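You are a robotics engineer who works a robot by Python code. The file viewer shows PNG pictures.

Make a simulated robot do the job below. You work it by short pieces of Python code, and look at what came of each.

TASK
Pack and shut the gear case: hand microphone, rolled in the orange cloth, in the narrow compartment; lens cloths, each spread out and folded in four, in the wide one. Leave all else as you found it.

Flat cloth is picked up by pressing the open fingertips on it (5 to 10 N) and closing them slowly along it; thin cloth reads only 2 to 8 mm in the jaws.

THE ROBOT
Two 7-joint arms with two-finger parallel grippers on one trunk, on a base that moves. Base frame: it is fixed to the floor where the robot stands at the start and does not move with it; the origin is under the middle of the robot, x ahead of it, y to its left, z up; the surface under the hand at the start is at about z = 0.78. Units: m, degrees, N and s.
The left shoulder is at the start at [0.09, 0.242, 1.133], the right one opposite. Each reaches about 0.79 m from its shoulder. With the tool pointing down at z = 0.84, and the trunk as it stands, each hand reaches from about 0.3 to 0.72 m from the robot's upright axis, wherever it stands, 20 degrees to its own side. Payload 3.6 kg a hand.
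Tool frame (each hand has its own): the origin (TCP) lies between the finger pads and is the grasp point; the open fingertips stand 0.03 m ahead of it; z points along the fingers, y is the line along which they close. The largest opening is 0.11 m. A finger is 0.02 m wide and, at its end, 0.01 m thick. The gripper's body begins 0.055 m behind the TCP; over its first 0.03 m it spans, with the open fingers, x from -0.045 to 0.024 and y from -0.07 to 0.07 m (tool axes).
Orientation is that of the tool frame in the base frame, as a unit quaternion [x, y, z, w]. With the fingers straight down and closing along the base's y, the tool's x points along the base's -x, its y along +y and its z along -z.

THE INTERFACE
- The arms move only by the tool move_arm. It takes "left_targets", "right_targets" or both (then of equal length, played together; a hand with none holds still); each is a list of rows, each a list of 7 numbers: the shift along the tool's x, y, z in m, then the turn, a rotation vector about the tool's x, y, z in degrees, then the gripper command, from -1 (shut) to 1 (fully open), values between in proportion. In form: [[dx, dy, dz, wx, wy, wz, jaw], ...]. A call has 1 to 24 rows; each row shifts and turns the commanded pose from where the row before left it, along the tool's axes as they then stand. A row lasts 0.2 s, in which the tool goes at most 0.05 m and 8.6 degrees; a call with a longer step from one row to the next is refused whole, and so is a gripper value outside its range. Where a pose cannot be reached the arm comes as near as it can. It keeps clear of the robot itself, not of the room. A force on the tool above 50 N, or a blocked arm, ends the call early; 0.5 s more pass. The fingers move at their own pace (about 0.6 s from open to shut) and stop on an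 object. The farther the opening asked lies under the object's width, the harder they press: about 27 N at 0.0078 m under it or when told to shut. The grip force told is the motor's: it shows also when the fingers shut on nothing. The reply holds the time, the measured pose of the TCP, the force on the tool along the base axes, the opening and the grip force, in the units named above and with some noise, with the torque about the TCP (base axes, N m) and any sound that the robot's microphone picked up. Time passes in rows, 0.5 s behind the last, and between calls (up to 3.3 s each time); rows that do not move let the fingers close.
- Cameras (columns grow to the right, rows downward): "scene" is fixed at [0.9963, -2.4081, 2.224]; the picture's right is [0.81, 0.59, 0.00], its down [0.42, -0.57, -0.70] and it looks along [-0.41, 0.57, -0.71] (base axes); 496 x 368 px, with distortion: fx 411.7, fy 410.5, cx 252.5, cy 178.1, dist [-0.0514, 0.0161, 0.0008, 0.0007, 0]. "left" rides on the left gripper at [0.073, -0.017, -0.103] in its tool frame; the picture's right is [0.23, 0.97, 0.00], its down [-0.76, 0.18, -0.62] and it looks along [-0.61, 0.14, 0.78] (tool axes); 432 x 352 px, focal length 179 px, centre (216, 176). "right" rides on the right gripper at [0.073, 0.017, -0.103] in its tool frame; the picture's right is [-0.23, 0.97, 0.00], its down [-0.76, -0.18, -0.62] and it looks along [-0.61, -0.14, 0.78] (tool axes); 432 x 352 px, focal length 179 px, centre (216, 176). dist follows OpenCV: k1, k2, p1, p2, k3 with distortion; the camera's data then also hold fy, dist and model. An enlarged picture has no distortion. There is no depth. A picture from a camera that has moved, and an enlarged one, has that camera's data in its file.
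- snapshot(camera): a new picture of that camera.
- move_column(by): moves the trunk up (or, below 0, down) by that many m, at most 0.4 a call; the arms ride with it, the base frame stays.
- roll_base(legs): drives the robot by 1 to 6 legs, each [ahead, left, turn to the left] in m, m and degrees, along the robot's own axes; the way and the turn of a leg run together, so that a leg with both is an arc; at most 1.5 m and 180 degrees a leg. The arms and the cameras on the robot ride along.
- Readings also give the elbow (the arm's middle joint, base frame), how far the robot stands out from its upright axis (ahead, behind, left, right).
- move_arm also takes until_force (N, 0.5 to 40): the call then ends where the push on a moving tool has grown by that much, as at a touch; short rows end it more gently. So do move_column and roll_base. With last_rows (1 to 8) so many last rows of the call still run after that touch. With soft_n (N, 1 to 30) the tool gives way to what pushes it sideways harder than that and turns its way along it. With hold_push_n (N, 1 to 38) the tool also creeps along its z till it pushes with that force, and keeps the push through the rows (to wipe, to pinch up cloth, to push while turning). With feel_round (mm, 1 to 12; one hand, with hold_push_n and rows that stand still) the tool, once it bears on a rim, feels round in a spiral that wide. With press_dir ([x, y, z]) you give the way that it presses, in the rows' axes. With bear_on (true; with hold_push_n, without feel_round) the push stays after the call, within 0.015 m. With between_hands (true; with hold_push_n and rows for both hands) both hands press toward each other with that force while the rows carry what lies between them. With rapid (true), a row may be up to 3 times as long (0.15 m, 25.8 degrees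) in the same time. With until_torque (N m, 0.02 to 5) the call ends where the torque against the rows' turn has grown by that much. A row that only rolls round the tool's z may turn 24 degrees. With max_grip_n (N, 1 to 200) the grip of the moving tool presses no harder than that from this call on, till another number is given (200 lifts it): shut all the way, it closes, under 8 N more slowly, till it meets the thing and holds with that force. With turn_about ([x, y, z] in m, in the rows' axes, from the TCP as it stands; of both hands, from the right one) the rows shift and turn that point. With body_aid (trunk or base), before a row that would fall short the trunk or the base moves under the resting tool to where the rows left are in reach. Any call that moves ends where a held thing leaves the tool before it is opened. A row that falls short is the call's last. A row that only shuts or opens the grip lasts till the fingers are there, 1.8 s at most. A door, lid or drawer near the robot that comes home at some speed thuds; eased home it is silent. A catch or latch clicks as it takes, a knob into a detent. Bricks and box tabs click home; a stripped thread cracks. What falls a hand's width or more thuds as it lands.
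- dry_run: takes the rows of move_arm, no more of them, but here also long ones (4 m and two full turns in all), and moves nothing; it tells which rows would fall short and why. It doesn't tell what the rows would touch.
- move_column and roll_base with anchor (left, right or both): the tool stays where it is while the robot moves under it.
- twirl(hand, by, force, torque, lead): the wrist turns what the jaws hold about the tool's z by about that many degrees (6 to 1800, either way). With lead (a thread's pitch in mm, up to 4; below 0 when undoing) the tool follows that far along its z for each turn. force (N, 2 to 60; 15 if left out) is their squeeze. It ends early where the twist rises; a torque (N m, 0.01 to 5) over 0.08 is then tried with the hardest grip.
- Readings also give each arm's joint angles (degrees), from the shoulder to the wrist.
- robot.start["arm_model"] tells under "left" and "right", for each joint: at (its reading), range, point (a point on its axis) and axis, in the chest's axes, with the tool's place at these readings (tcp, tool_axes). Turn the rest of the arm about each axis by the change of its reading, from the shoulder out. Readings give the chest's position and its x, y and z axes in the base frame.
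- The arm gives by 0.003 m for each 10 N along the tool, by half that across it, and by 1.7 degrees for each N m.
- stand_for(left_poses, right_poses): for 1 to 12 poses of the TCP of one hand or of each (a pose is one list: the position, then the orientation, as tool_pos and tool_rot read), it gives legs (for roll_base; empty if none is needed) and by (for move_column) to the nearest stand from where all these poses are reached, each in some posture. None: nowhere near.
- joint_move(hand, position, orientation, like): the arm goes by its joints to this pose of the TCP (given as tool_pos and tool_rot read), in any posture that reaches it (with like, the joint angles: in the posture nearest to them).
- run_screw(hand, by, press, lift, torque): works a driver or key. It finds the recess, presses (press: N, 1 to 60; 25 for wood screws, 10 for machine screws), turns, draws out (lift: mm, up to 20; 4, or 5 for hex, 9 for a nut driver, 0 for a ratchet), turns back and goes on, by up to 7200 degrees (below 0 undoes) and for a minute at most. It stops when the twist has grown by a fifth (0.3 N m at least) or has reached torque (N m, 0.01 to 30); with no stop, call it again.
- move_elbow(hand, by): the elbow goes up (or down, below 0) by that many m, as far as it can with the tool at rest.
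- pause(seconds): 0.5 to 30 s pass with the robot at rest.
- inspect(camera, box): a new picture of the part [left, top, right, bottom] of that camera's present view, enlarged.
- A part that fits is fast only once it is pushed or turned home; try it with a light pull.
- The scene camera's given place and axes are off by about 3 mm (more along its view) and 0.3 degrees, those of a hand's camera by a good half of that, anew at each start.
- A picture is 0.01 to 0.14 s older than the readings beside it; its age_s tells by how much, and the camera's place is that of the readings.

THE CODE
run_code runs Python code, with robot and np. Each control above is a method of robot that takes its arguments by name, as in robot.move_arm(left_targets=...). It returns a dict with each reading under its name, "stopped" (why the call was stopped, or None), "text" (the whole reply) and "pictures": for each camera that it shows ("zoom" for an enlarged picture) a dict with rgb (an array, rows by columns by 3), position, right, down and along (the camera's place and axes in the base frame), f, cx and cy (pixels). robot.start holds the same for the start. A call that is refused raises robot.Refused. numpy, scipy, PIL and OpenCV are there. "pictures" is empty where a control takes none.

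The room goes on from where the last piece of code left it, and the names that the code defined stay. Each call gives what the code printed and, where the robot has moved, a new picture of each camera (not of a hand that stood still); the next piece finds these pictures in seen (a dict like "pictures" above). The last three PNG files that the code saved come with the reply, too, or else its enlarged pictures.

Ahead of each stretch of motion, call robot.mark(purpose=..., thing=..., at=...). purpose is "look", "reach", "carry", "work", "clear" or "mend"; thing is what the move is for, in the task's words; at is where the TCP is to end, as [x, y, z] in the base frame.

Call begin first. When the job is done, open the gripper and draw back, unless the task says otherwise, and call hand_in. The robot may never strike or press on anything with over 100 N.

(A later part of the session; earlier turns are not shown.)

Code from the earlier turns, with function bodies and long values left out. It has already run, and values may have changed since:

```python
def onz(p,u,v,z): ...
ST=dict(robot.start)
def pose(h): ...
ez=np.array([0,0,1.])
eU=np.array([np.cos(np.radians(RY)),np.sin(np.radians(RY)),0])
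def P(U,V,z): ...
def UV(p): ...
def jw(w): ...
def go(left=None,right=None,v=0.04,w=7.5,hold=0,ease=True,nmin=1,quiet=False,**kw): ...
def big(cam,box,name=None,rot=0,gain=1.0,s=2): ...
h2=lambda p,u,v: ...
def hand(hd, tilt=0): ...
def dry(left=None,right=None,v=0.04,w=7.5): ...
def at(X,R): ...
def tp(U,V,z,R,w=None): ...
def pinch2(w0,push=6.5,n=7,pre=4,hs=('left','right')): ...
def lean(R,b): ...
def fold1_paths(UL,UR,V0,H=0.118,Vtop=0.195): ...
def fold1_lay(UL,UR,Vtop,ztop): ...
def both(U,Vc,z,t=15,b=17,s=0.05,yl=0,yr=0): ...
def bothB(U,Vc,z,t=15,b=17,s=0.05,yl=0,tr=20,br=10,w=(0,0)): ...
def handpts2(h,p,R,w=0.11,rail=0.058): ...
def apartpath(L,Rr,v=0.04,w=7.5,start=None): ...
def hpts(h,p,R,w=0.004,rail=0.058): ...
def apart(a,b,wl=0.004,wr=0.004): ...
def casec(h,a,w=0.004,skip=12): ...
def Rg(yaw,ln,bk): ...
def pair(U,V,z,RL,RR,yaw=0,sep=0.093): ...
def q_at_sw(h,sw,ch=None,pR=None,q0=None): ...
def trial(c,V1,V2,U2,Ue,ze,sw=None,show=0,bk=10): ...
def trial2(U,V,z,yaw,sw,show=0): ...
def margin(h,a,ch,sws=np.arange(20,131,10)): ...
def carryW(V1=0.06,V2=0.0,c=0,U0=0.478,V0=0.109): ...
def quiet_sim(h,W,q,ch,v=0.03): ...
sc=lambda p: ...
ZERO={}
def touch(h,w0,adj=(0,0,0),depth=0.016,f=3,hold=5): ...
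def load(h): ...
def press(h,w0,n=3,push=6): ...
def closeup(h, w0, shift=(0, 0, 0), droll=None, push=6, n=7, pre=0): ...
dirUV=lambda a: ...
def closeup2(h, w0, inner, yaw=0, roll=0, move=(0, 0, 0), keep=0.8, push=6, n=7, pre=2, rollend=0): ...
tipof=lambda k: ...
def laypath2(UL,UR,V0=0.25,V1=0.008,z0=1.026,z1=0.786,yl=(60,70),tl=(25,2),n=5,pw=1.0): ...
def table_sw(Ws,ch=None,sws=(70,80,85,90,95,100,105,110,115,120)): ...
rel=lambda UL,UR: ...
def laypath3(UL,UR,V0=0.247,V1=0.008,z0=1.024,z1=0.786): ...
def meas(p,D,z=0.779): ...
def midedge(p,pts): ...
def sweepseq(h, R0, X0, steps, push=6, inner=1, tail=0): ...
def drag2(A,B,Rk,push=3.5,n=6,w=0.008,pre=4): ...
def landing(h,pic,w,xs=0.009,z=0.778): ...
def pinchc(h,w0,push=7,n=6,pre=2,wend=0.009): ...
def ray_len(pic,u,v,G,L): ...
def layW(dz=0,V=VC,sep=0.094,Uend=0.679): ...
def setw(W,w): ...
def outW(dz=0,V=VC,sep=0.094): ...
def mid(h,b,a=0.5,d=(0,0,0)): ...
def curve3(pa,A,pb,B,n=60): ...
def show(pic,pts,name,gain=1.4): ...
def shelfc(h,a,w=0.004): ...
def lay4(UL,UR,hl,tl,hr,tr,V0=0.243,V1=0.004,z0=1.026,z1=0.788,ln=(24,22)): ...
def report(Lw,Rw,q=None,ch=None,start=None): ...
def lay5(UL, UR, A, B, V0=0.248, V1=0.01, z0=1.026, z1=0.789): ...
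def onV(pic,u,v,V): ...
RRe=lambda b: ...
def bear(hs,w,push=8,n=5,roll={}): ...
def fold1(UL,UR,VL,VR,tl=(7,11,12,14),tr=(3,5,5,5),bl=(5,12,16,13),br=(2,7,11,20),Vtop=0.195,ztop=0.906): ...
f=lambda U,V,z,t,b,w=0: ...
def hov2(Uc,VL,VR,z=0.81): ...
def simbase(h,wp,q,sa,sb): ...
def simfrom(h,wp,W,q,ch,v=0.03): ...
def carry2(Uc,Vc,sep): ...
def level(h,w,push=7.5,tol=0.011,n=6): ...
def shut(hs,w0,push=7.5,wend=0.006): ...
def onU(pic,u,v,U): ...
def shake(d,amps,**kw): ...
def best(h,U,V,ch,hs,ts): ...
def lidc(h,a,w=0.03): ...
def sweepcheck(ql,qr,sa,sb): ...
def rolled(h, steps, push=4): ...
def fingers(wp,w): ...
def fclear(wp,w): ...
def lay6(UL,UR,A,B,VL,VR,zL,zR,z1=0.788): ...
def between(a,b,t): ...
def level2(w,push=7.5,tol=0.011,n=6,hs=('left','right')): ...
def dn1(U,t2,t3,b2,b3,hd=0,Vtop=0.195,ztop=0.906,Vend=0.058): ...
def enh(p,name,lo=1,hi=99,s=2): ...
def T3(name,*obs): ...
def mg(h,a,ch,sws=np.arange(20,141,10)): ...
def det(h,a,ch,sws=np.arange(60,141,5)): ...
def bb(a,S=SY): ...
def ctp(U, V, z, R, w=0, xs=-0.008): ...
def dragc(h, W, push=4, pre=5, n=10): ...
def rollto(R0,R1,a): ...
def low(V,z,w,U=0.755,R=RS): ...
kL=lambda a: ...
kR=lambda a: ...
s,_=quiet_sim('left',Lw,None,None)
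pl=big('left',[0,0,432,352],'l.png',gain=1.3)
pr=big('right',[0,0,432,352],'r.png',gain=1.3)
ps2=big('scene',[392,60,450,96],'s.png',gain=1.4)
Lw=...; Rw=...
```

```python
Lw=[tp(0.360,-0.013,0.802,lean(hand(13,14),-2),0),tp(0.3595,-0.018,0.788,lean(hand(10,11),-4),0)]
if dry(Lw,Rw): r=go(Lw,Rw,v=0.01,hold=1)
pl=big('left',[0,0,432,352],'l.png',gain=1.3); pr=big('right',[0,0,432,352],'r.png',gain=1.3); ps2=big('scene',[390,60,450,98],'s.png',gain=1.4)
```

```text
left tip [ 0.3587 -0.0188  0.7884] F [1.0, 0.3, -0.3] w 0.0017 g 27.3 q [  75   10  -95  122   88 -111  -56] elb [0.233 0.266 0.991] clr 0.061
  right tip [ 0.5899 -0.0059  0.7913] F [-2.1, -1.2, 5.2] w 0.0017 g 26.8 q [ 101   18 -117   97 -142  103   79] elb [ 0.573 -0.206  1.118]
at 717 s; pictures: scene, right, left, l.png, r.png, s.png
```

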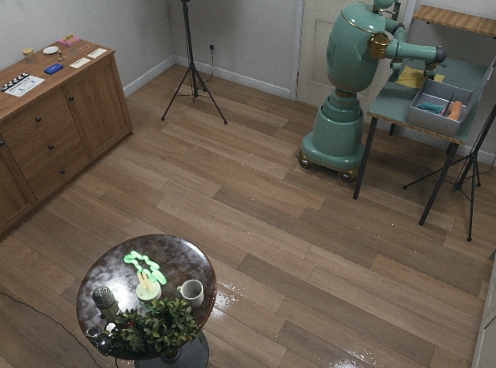

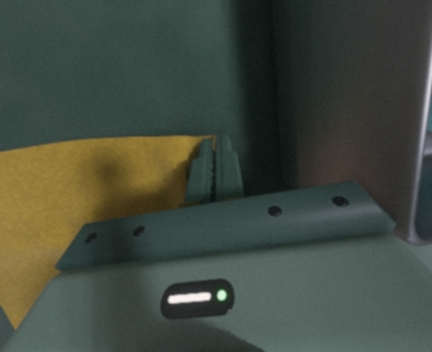

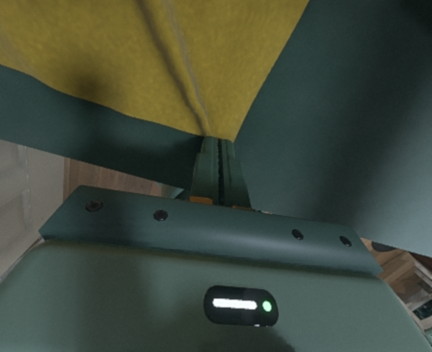

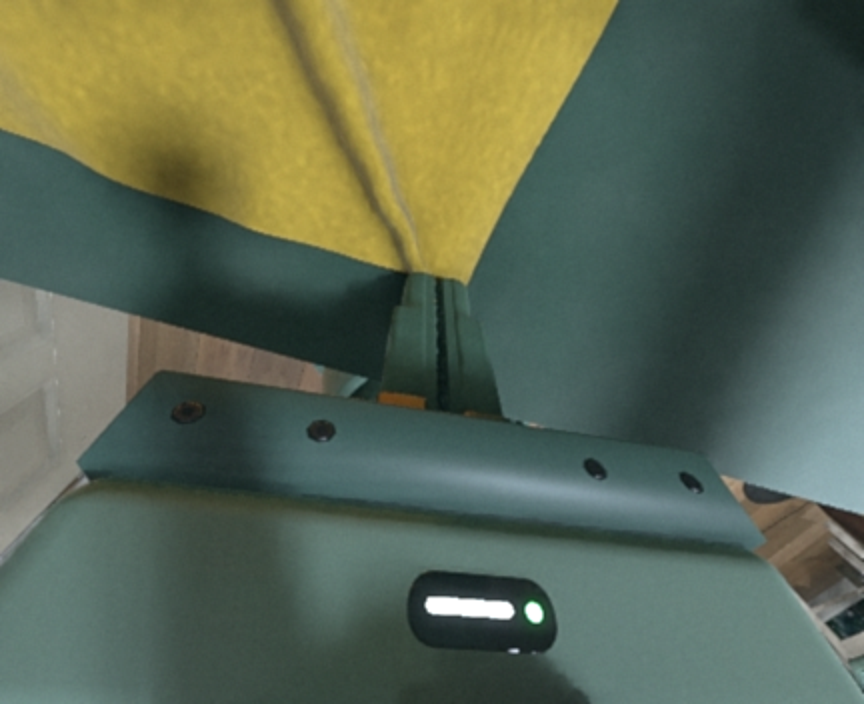

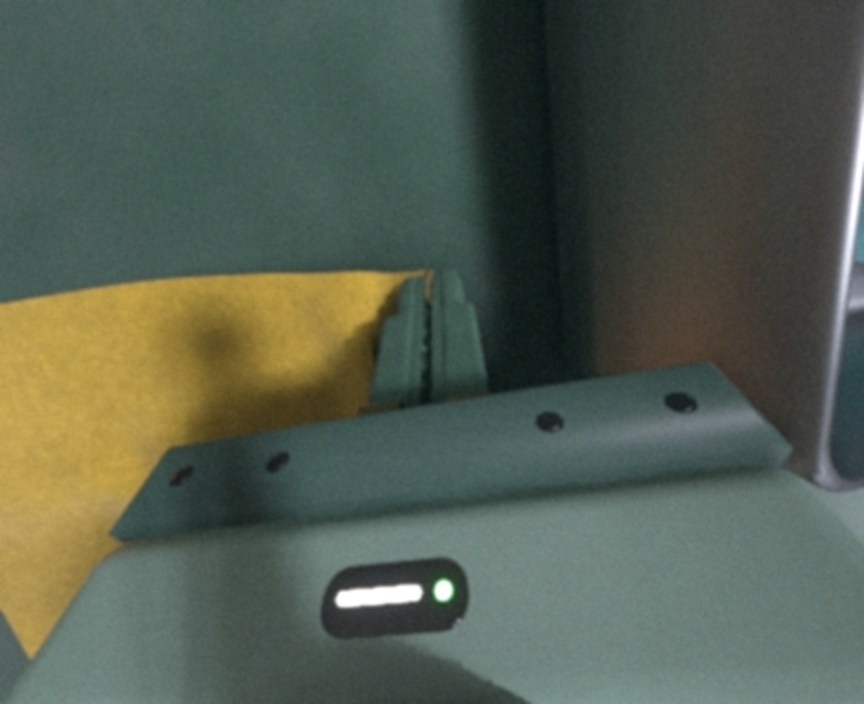

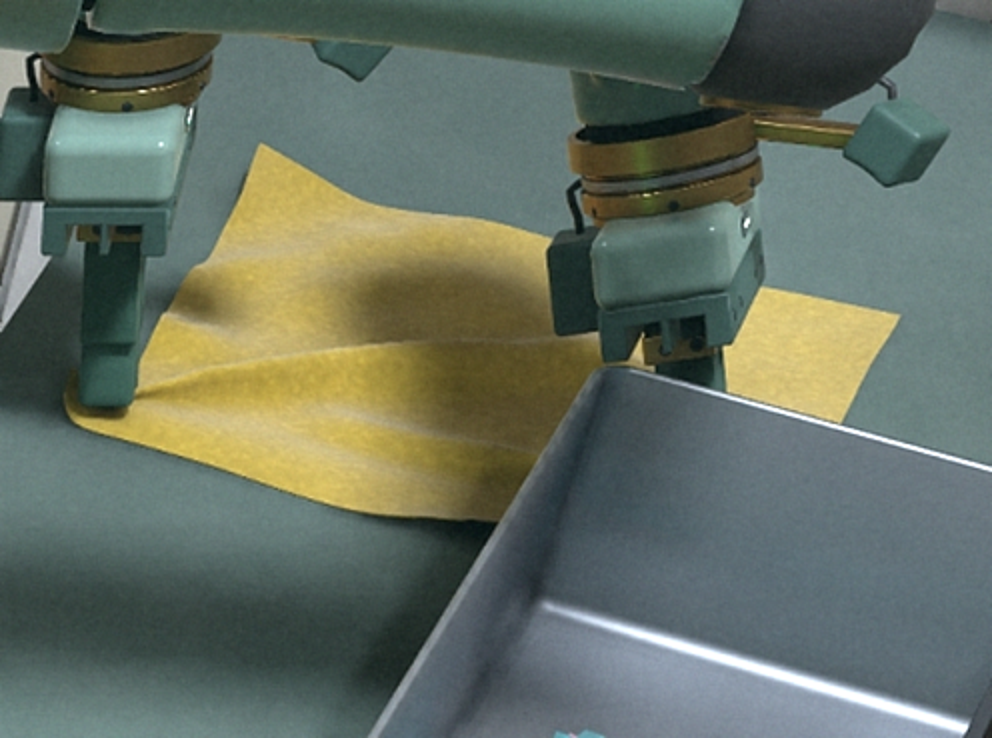

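```python
Lw=[tp(0.3585,-0.022,0.787,lean(hand(9,10),-4),0.012),tp(0.357,-0.034,0.788,lean(hand(7,8),-6),0.018)]
Rw=[tp(0.590,-0.010,0.790,lean(hand(3,24),-17),0.012),tp(0.590,-0.026,0.789,lean(hand(2,23),-22),0.014)]
L2=[tp(0.358,-0.022,0.806,lean(hand(6,11),-5),0.022),tp(0.362,0.04,0.82,lean(hand(3,12),-2),0.035),tp(0.372,0.098,0.818,hand(0,4),0.04)]
R2=[tp(0.590,-0.010,0.815,lean(hand(2,20),-18),0.02),tp(0.591,0.05,0.828,lean(hand(1,11),-7),0.035),tp(0.593,0.105,0.818,hand(0,2),0.04)]
report(Lw+L2,Rw+R2);s,_=quiet_sim('left',Lw+L2,None,None);ok=dry(Lw+L2,Rw+R2);print(s,ok)
if ok and float(s.split()[3])>=20:
    robot.mark(purpose='work',thing='spread out the yellow lens cloth',at=[float(v) for v in Lw[-1][0]])
    r=go(Lw,Rw,v=0.005,quiet=True)
    robot.mark(purpose='reach',thing='side edges of the yellow lens cloth',at=[float(v) for v in L2[-1][0]])
    r=go(L2,R2,v=0.025)
    pl=big('left',[0,0,432,352],'l.png',gain=1.3); pr=big('right',[0,0,432,352],'r.png',gain=1.3); ps2=big('scene',[390,58,450,98],'s.png',gain=1.4)
```

```text
shelf L [271 272 262 247 225 204 184 164 154]
shelf R [224 224 209 198 185 174 163 152 148]
apart [40 40 48 55 63 69 70 66 64]
case R 0.018
left min clearance 33 mm max err 0.000 end swivel 99 True
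  left tip [0.3721 0.099  0.8178] F [0.3, 0.2, -0.3] w 0.0398 g 0.0 q [  82   26  -88  119  104 -110  -85] elb [0.186 0.334 1.033] clr 0.033
  right tip [0.593  0.1043 0.8163] F [0.0, 0.6, -0.1] w 0.0398 g 0.0 q [  96   12  -98   69 -122   94   63] elb [ 0.559 -0.178  1.094]
at 721 s; pictures: scene, right, left, l.png, r.png, s.png
```

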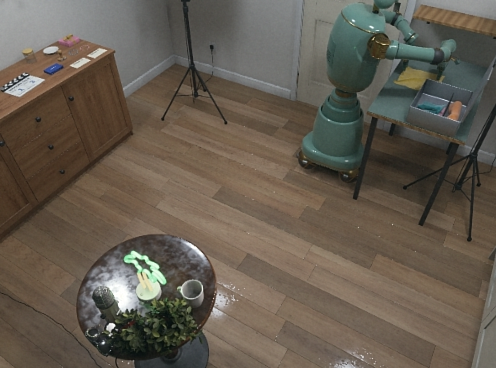

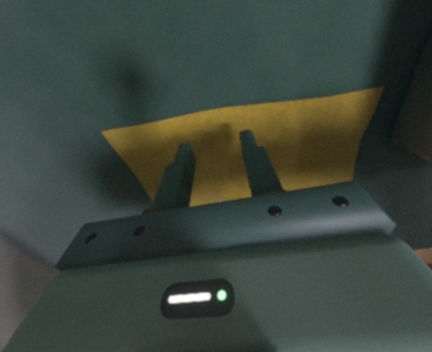

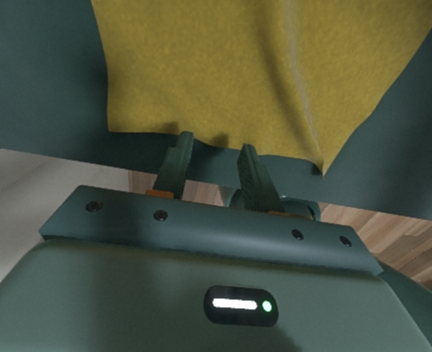

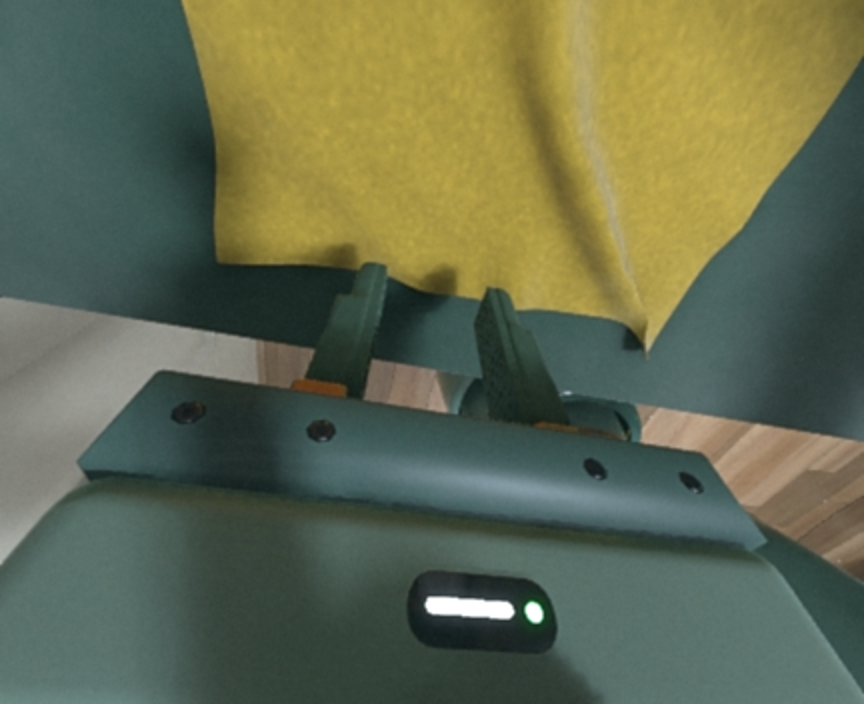

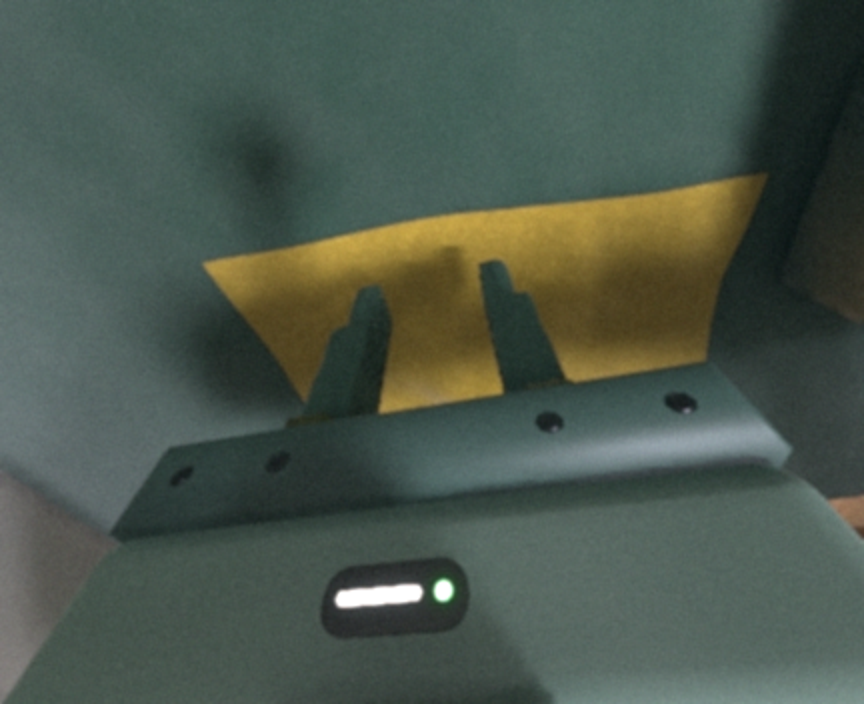

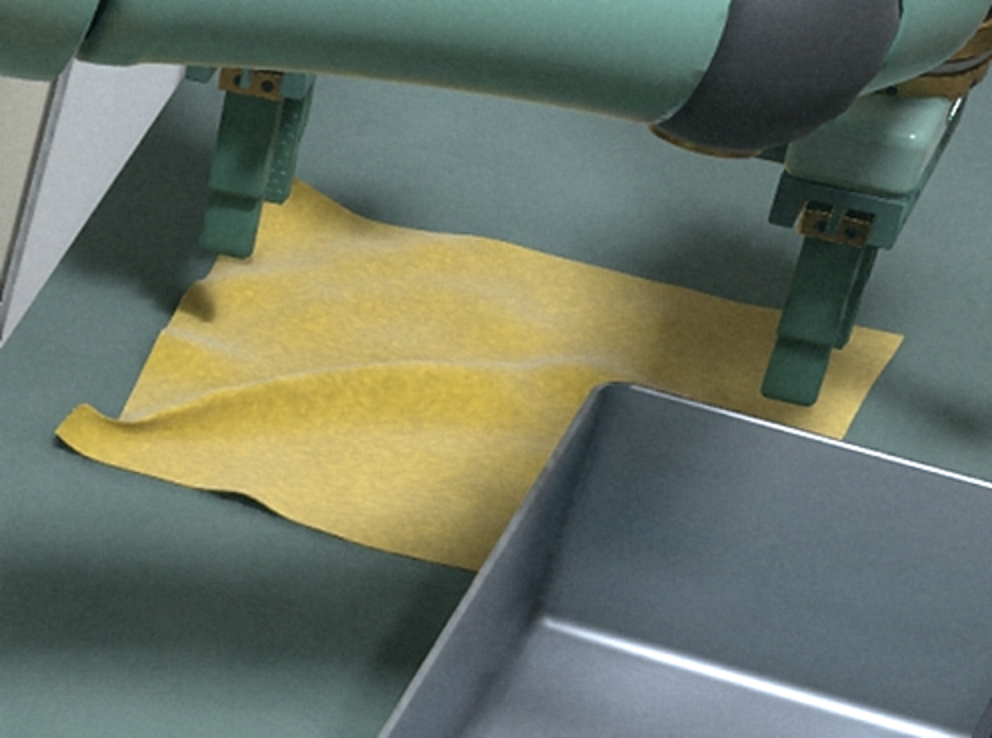

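```python
T3('BL',(pl,216,263),(ps2,293,178));T3('FL',(pl,648,358),(ps2,55,433));T3('FLridge',(pl,640,330),(ps2,80,405))
mL,XL=midedge(pl,[(216,263,0.783),(270,264),(350,268),(395,278,0.781),(440,295),(515,308),(570,313),(625,322),(640,330,0.789),(648,358,0.782)])
mR,XR=midedge(pr,[(203,263),(300,248),(400,224),(460,213),(560,203),(660,192),(720,180),(767,173)])
bk=[UV(onz(*h2(pl,*a),0.779)) for a in[(214,160),(200,80),(182,0)]]+[UV(onz(*h2(pr,*a),0.779)) for a in[(310,415),(255,340)]]
fr=[UV(onz(*h2(pr,*a),0.779)) for a in[(722,275),(706,360)]]+[UV(onz(*h2(pl,*a),0.779)) for a in[(863,58),(770,190),(700,275)]]
print(np.round(bk,3),np.round(fr,3))
Q=np.array(list(XL[::-1])+bk+list(XR)+fr)[:,:2];print('area',0.5*abs(np.dot(Q[:,0],np.roll(Q[:,1],1))-np.dot(Q[:,1],np.roll(Q[:,0],1))))
B=np.array([XL[0]]+bk+[XR[0]]);F=np.array([XR[-1]]+fr+[XL[-1]]);print(np.linalg.norm(np.diff(B,axis=0),axis=1).sum(),np.linalg.norm(np.diff(F,axis=0),axis=1).sum())
```

```text
BL [0.363 0.195 0.795] [0.0076, 0.0076]
FL [ 0.343 -0.041  0.786] [0.0005, 0.0005]
FLridge [ 0.353 -0.024  0.788] [0.0074, 0.0074]
ends [0.348 0.204 0.783] [ 0.342 -0.044  0.782] length 0.265 mid [0.354 0.073 0.779]
ends [0.618 0.22  0.779] [ 0.598 -0.047  0.779] length 0.268 mid [0.612 0.086 0.779]
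[[0.395 0.202 0.779]
 [0.423 0.204 0.779]
 [0.445 0.207 0.779]
 [0.502 0.214 0.779]
 [0.568 0.218 0.779]] [[ 0.551 -0.04   0.779]
 [ 0.493 -0.044  0.779]
 [ 0.489 -0.048  0.779]
 [ 0.44  -0.048  0.779]
 [ 0.395 -0.043  0.779]]
area 0.06473864296503323
0.27079423878477765 0.25948913769001675
at 721 s; pictures: none, as the robot has not moved
```

```python
UL,UR,VL,VR=0.373,0.591,0.079,0.092
A_=[tp(UL,VL+0.003,0.798,hand(0,3),0.04),tp(UL,VL,0.787,hand(0,2),0.04)];B_=[tp(UR,VR+0.002,0.798,hand(0,2),0.04),tp(UR,VR,0.787,hand(0,2),0.04)]
s,_=quiet_sim('left',A_,None,None);print(s)
robot.mark(purpose='reach',thing='side edges of the yellow lens cloth',at=[float(v) for v in at(P(UL,VL,0.778),hand(0,2))])
r=go(A_,B_,v=0.012,hold=2)
robot.mark(purpose='work',thing='smooth the yellow lens cloth',at=[float(v) for v in at(P(UL-0.009,VL+0.011,0.778),hand(0,2))])
r=drag2((-0.009,0.011),(0.002,0.0),pose('left')[1],push=4,n=6,w=0.04,pre=5)
pl=big('left',[0,0,432,352],'l.png',gain=1.3); pr=big('right',[0,0,432,352],'r.png',gain=1.3); ps2=big('scene',[390,58,450,98],'s.png',gain=1.4)
```

```text
left min clearance 40 mm max err 0.000 end swivel 98
  left tip [0.3727 0.0787 0.7863] F [0.0, 0.3, -0.2] w 0.0398 g 0.0 q [  78   22  -90  115  100 -110  -84] elb [0.199 0.316 1.013] clr 0.048
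  right tip [0.5906 0.0922 0.7874] F [-0.2, 0.6, 0.1] w 0.0398 g 0.1 q [  92   14  -99   71 -124   92   65] elb [ 0.561 -0.188  1.078] 
  left tip [0.364  0.0886 0.7791] F [1.3, -1.2, 3.1] w 0.04 g 0.6 q [  77   24  -90  117   98 -109  -86] elb [0.186 0.323 1.008] clr 0.056
  right tip [0.5915 0.0925 0.7786] F [-1.7, 0.1, 3.4] w 0.0398 g 0.3 q [  91   14  -99   70 -124   91   64] elb [ 0.56  -0.185  1.072]
at 725 s; pictures: scene, right, left, l.png, r.png, s.png
```

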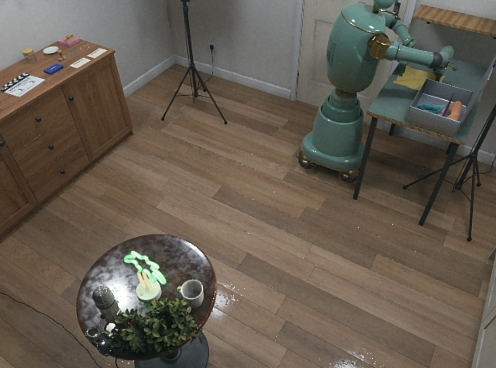

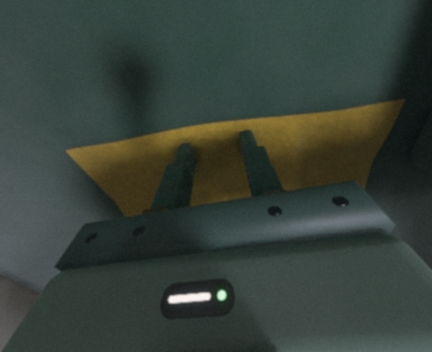

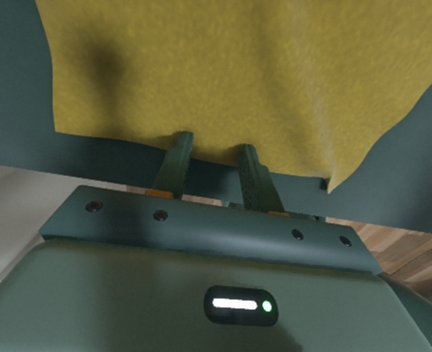

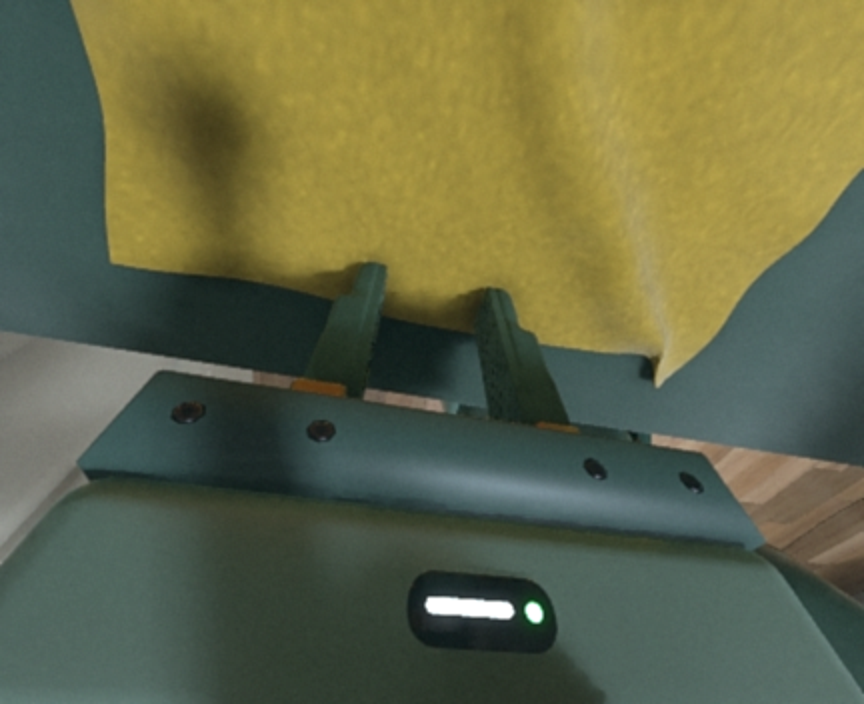

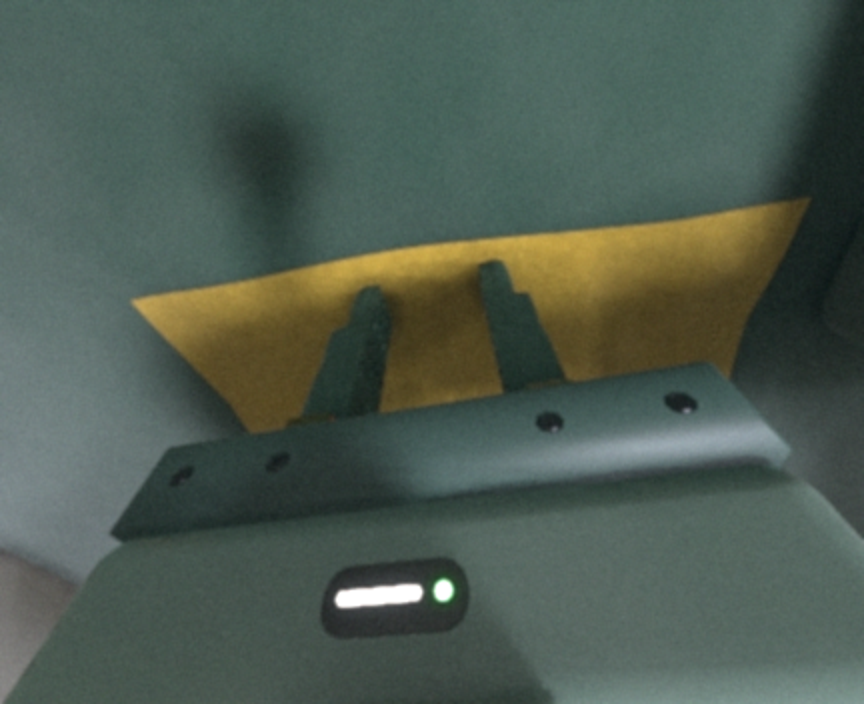

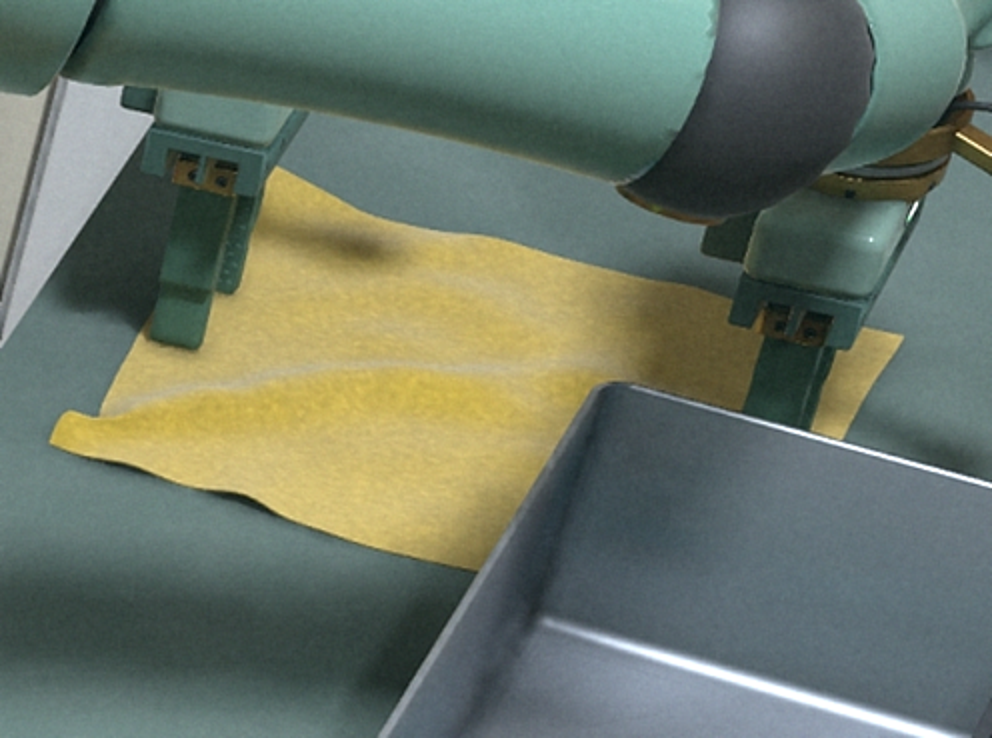

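```python
mL,XL=midedge(pl,[(110,263,0.783),(230,280),(330,298),(385,317),(470,333),(560,348),(645,355),(660,357,0.787),(657,387,0.781)])
mR,XR=midedge(pr,[(131,301),(260,277),(380,250),(480,238),(600,228),(680,219),(810,198)])
print(ZERO, ST['left_torque'],ST['right_torque'])
ZERO['left']=(np.array([0,0.3,-0.2]),np.zeros(3));ZERO['right']=(np.array([-0.2,0.6,0.1]),np.zeros(3))
hs=('left','right');y=bear(hs,0.04,push=7.5,n=4)
for _ in range(3):
    if all(abs(y[h])<0.011 for h in hs): break
    y=bear(hs,0.04,push=7.5,n=3,roll={h:(-float(np.clip(y[h]/0.05,-0.45,0.45)) if abs(y[h])>=0.011 else 0) for h in hs})
print(y)
```

```text
ends [0.35  0.213 0.783] [ 0.338 -0.035  0.781] length 0.270 mid [0.347 0.079 0.779]
ends [0.618 0.219 0.779] [ 0.598 -0.047  0.779] length 0.268 mid [0.612 0.086 0.779]
{'right': (array([0.1, 0.3, 0. ]), array([-0.03,  0.03,  0.02])), 'left': (array([ 0.2, -0.1, -0.1]), array([ 0.02,  0.02, -0.01]))} [-0.1, 0.06, 0.02] [-0.15, 0.07, -0.04]
  F tool [ 1.6  1.3 -8.4] T [-0.184 -0.066 -0.027] load at tool y = 0.0173 (fingers at +-0.0240) tip [0.364  0.0884 0.779 ]
  F tool [-0.6 -0.8 -7.4] T [-0.176 -0.066  0.024] load at tool y = 0.0267 (fingers at +-0.0239) tip [0.5914 0.0923 0.7785]
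  F tool [ 2.2  1.6 -8.2] T [-0.071 -0.107  0.006] load at tool y = 0.0027 (fingers at +-0.0240) tip [0.364  0.0885 0.779 ]
  F tool [-2.1  0.9 -7.3] T [-0.028 -0.133 -0.002] load at tool y = 0.0004 (fingers at +-0.0239) tip [0.5915 0.0924 0.7785]
{'left': np.float64(0.0027039043586794126), 'right': np.float64(0.0003528966190354583)}
at 727 s; pictures: scene
```

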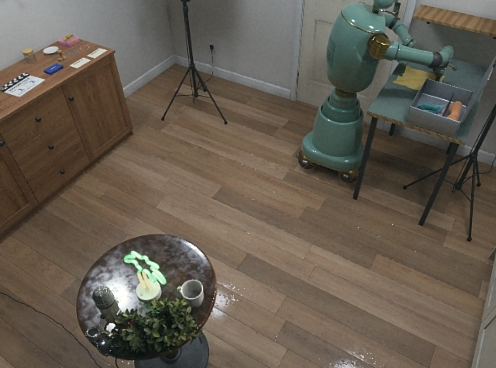

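```python
robot.mark(purpose='work',thing='fold the yellow lens cloth in half',at=[float(v) for v in P(0.365,0.19,0.935)])
r=shut(('left','right'),0.04)
wl,wr=ST['left_gripper_width'],ST['right_gripper_width']
FL_,FR_=fold1(0.365,0.5905,0.0885,0.0924,Vtop=0.19,ztop=0.904)
s,ql=quiet_sim('left',FL_[0],None,None);print(s)
if 0.001<wl<0.004 and 0.001<wr<0.004 and float(s.split()[3])>=18: r=go([FL_[0][0]],[FR_[0][0]],v=0.014)
pl=big('left',[0,0,432,352],'l.png',gain=1.3); pr=big('right',[0,0,432,352],'r.png',gain=1.3); ps2=big('scene',[390,58,450,98],'s.png',gain=1.4)
```

```text
left tip [0.364  0.0889 0.779 ] F [-0.6, 1.0, 7.9] w 0.0 g 15.2 q [  77   24  -90  117   98 -108  -86] elb [0.186 0.324 1.008] clr 0.057
  right tip [0.5918 0.0923 0.7785] F [-0.5, 0.9, 6.5] w 0.0 g 20.2 q [  92   13 -100   70 -124   91   64] elb [ 0.559 -0.184  1.072] 
left min clearance 28 mm max err 0.000 end swivel 106
at 730 s; pictures: scene, right, left, l.png, r.png, s.png
```

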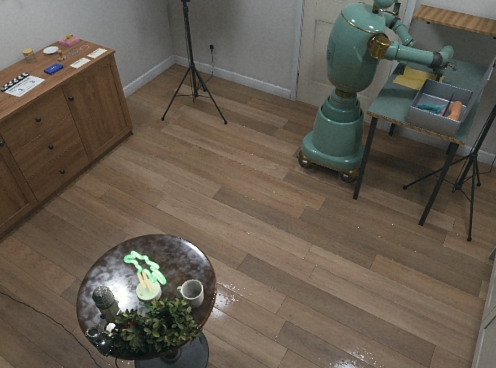

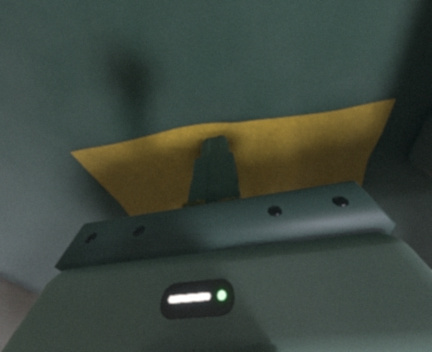

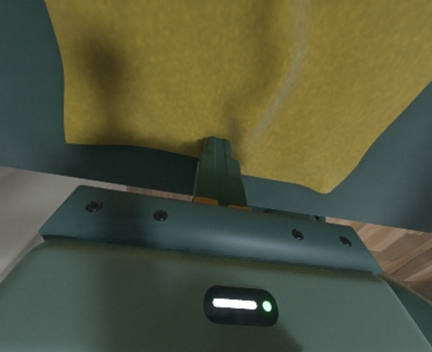

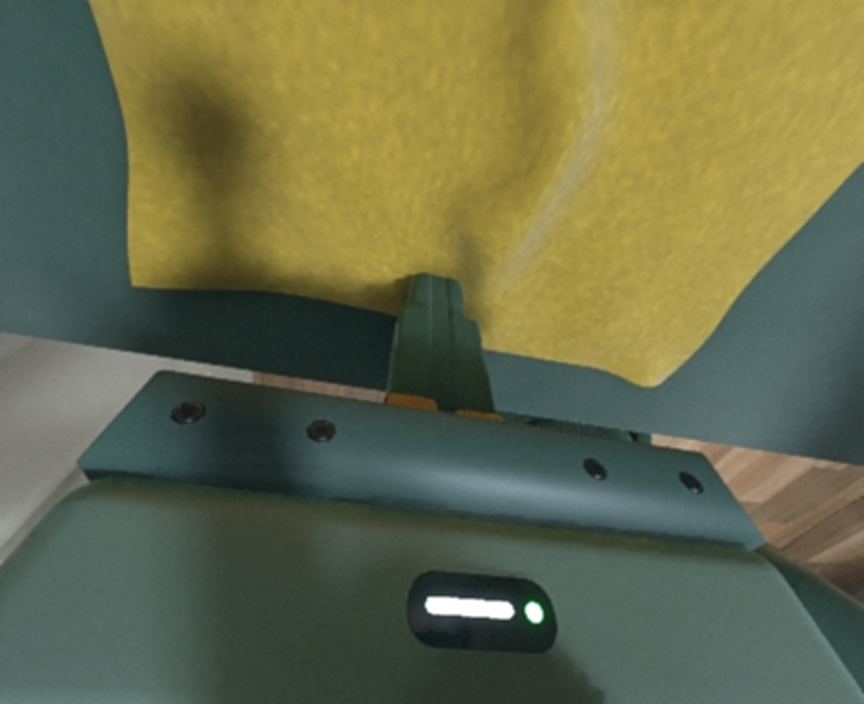

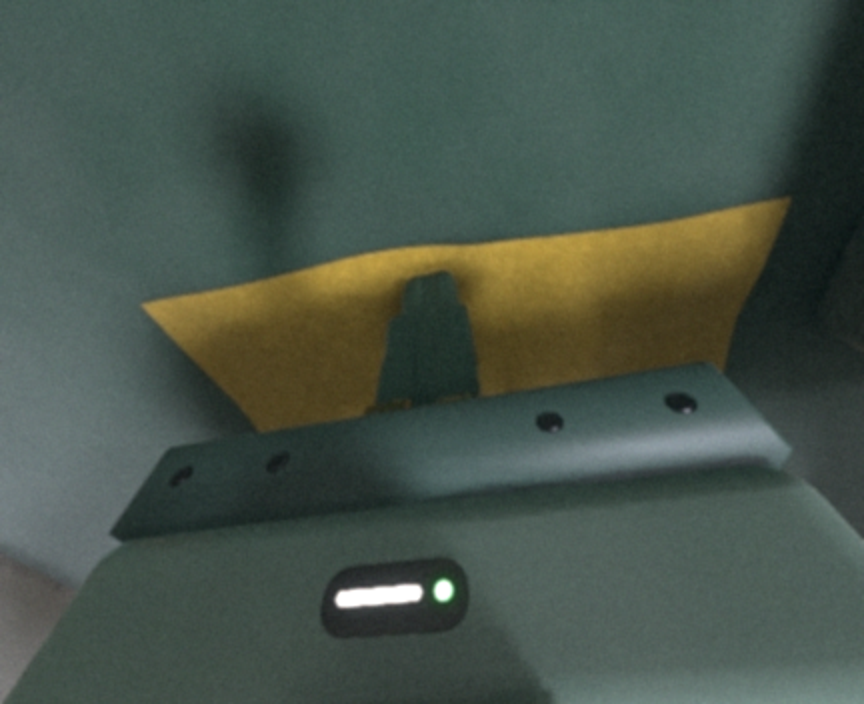

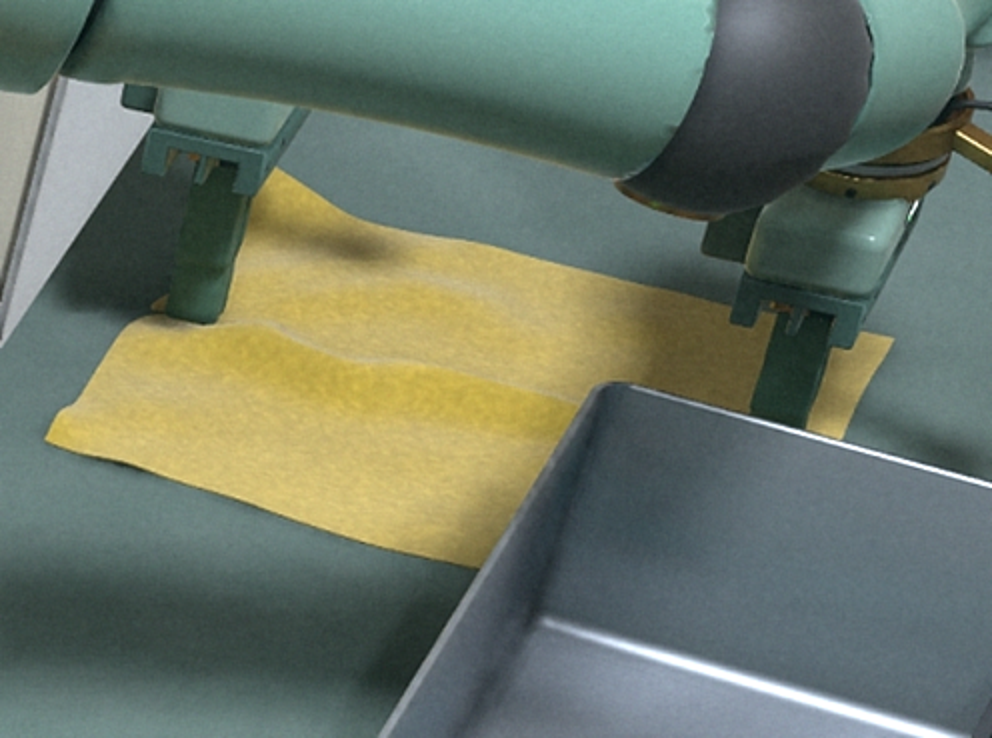

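```python
robot.mark(purpose='mend',thing='side edges of the yellow lens cloth',at=[float(v) for v in at(P(0.366,0.087,0.788),hand(0,2))])
pL,RL0=pose('left');pR,RR0=pose('right')
A_=[(pL+ez*0.009,RL0,-1),(pL+ez*0.012+eU*0.002,RL0,jw(0.042)),(pL+ez*0.009+eU*0.003,RL0,jw(0.042))]
B_=[(pR+ez*0.009,RR0,-1),(pR+ez*0.012-eU*0.001,RR0,jw(0.042)),(pR+ez*0.009-eU*0.001,RR0,jw(0.042))]
r=go(A_,B_,v=0.005,hold=2)
pl=big('left',[0,0,432,352],'l.png',gain=1.3); pr=big('right',[0,0,432,352],'r.png',gain=1.3); ps2=big('scene',[390,58,450,98],'s.png',gain=1.4)
```

```text
left tip [0.3672 0.0894 0.7845] F [0.3, -0.1, 0.2] w 0.042 g 0.0 q [  78   24  -90  117  100 -109  -86] elb [0.187 0.324 1.013] clr 0.052
  right tip [0.5915 0.0927 0.7839] F [-0.2, 0.5, -0.1] w 0.0417 g 0.2 q [  92   14 -100   71 -124   91   64] elb [ 0.561 -0.186  1.076]
at 732 s; pictures: scene, right, left, l.png, r.png, s.png
```

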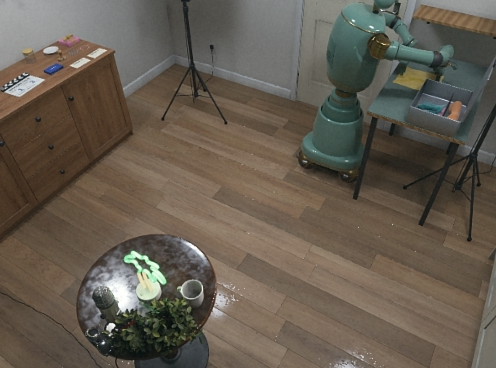

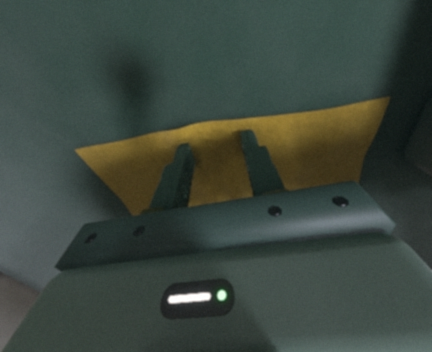

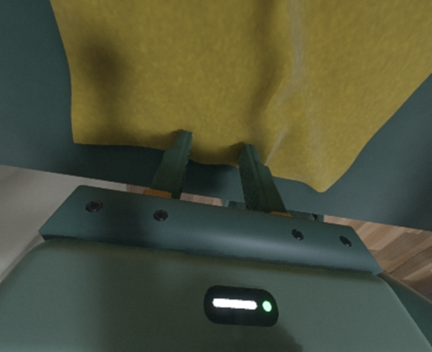

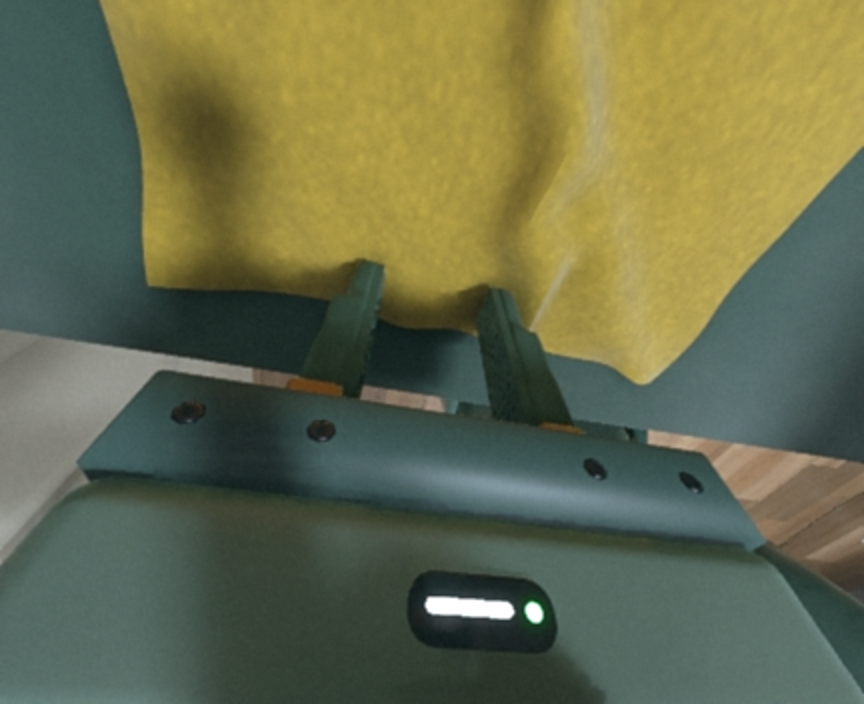

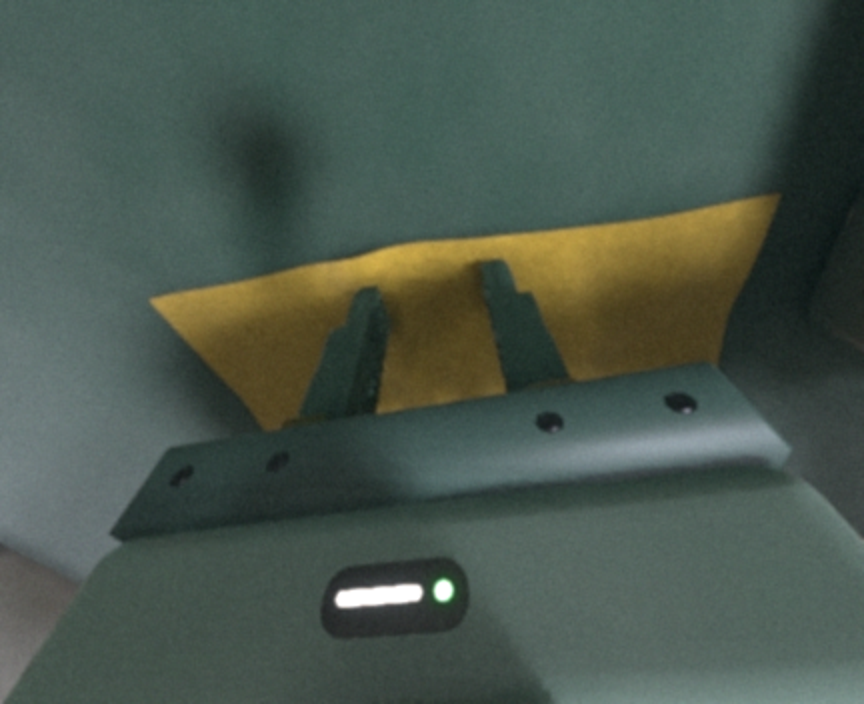

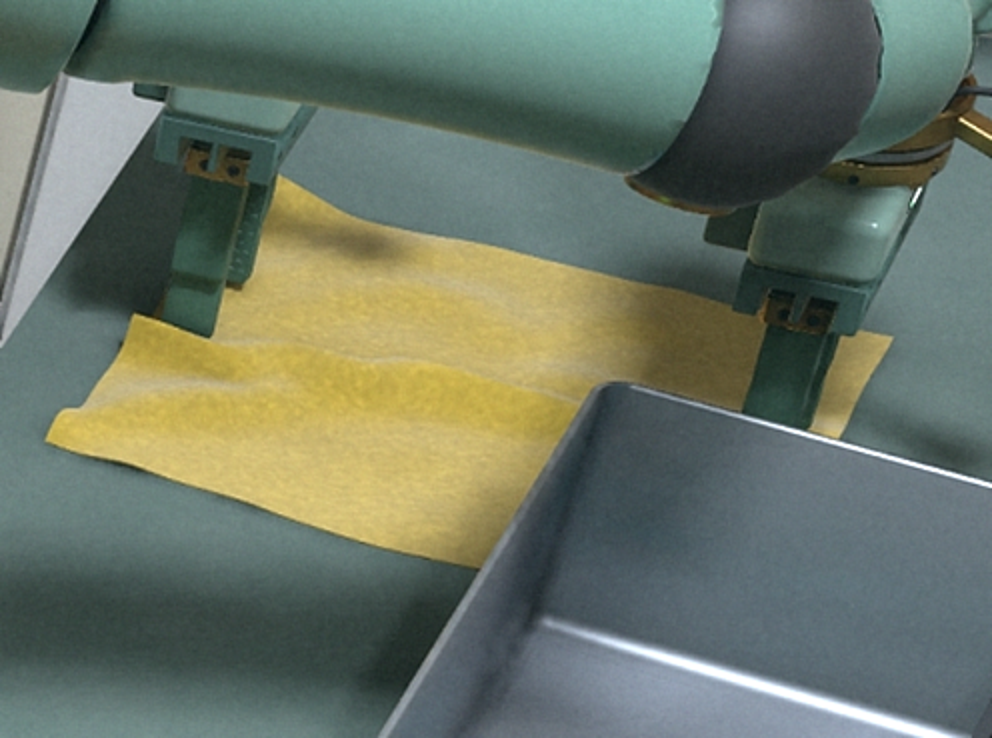

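```python
pl2=big('left',[220,110,340,200],'l2.png',gain=1.5)
T3('BL',(pl,147,286),(ps2,276,175));T3('FL',(pl,645,384),(ps2,46,441))
meas(pl,{'BL':(147,286),'BLz':(147,286,0.785),'e1':(250,291),'e2':(330,300),'e3':(400,325),'e4':(470,333),'e5':(556,354),'e6':(610,365),'FL':(645,384)})
for V in(0.04,0.05,0.06): print(np.round(onV(ps2,132,314,V),3))
mR,XR=midedge(pr,[(149,299),(260,275),(340,260),(410,243),(480,238),(600,226),(680,213),(781,194)])
```

```text
BL [0.358 0.193 0.796] [0.0059, 0.0059]
FL [ 0.338 -0.035  0.779] [0.0016, 0.0016]
  BL [0.34  0.209 0.779];  BLz [0.344 0.205 0.785];  e1 [0.347 0.167 0.779];  e2 [0.35  0.132 0.779];  e3 [0.344 0.1   0.779];  e4 [0.347 0.066 0.779];  e5 [0.344 0.021 0.779];  e6 [ 0.344 -0.01   0.779];  FL [ 0.336 -0.035  0.779];
[0.346 0.04  0.799]
[0.344 0.05  0.794]
[0.343 0.06  0.788]
ends [0.614 0.216 0.779] [ 0.6   -0.042  0.779] length 0.259 mid [0.611 0.087 0.779]
at 732 s; pictures: l2.png
```

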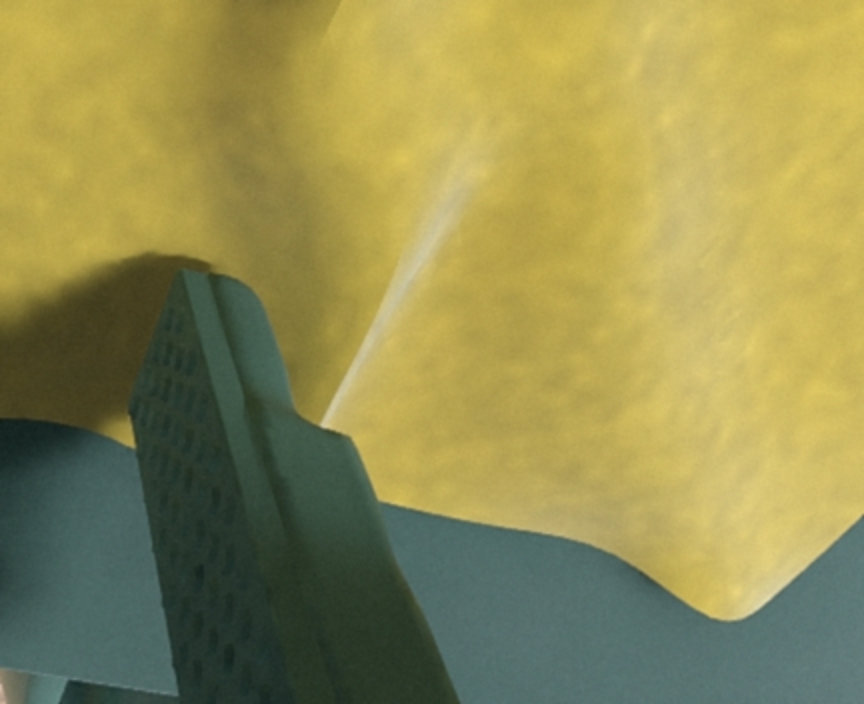

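```python
pL,RL0=pose('left');pR,RR0=pose('right')
A_=[(at(P(0.3675,0.085,0.794),RL0),RL0,jw(0.042)),(at(P(0.3675,0.081,0.792),RL0),RL0,jw(0.042)),(at(P(0.3675,0.081,0.786),RL0),RL0,jw(0.042))]
robot.mark(purpose='mend',thing='side edges of the yellow lens cloth',at=[float(v) for v in A_[-1][0]])
r=go(A_,None,v=0.008,hold=2)
y=level2(0.042);print(y)
pl=big('left',[108,88,324,264],'l.png',gain=1.4); pr=big('right',[108,88,324,264],'r.png',gain=1.4)
```

```text
left tip [0.3671 0.0808 0.7866] F [0.5, 0.2, 0.4] w 0.042 g 0.0 q [  79   23  -91  117  100 -109  -84] elb [0.194 0.32  1.014] clr 0.049
  F tool [-0.4 -0.7 -6. ] T [-0.07   0.004 -0.013] load at tool y = 0.0152 (fingers at +-0.0250) tip [0.3677 0.0807 0.779 ]
  F tool [ 0.5  2.2 -8.5] T [-0.021 -0.082 -0.021] load at tool y = -0.0052 (fingers at +-0.0249) tip [0.5913 0.0925 0.7787]
  F tool [-0.9 -0.8 -6.3] T [-0.075 -0.057 -0.003] load at tool y = 0.0155 (fingers at +-0.0250) tip [0.3677 0.0808 0.779 ]
  F tool [ 0.5  2.4 -8. ] T [-0.02  -0.092 -0.031] load at tool y = -0.0065 (fingers at +-0.0249) tip [0.5913 0.0925 0.7787]
  F tool [-1.  -0.1 -8. ] T [ 0.128 -0.079 -0.016] load at tool y = -0.0155 (fingers at +-0.0250) tip [0.3677 0.0808 0.7791]
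  F tool [ 0.5  1.7 -7.3] T [-0.031 -0.083 -0.032] load at tool y = -0.0027 (fingers at +-0.0249) tip [0.5913 0.0925 0.7787]
  F tool [-0.4  0.2 -5.4] T [ 0.065 -0.055  0.002] load at tool y = -0.0131 (fingers at +-0.0250) tip [0.3677 0.0807 0.7791]
  F tool [ 0.5  2.2 -8.1] T [-0.029 -0.103 -0.032] load at tool y = -0.0045 (fingers at +-0.0249) tip [0.5913 0.0925 0.7787]
{'left': np.float64(-0.01309947494251062), 'right': np.float64(-0.004535603111409563)}
at 737 s; pictures: scene, right, left, l.png, r.png
```

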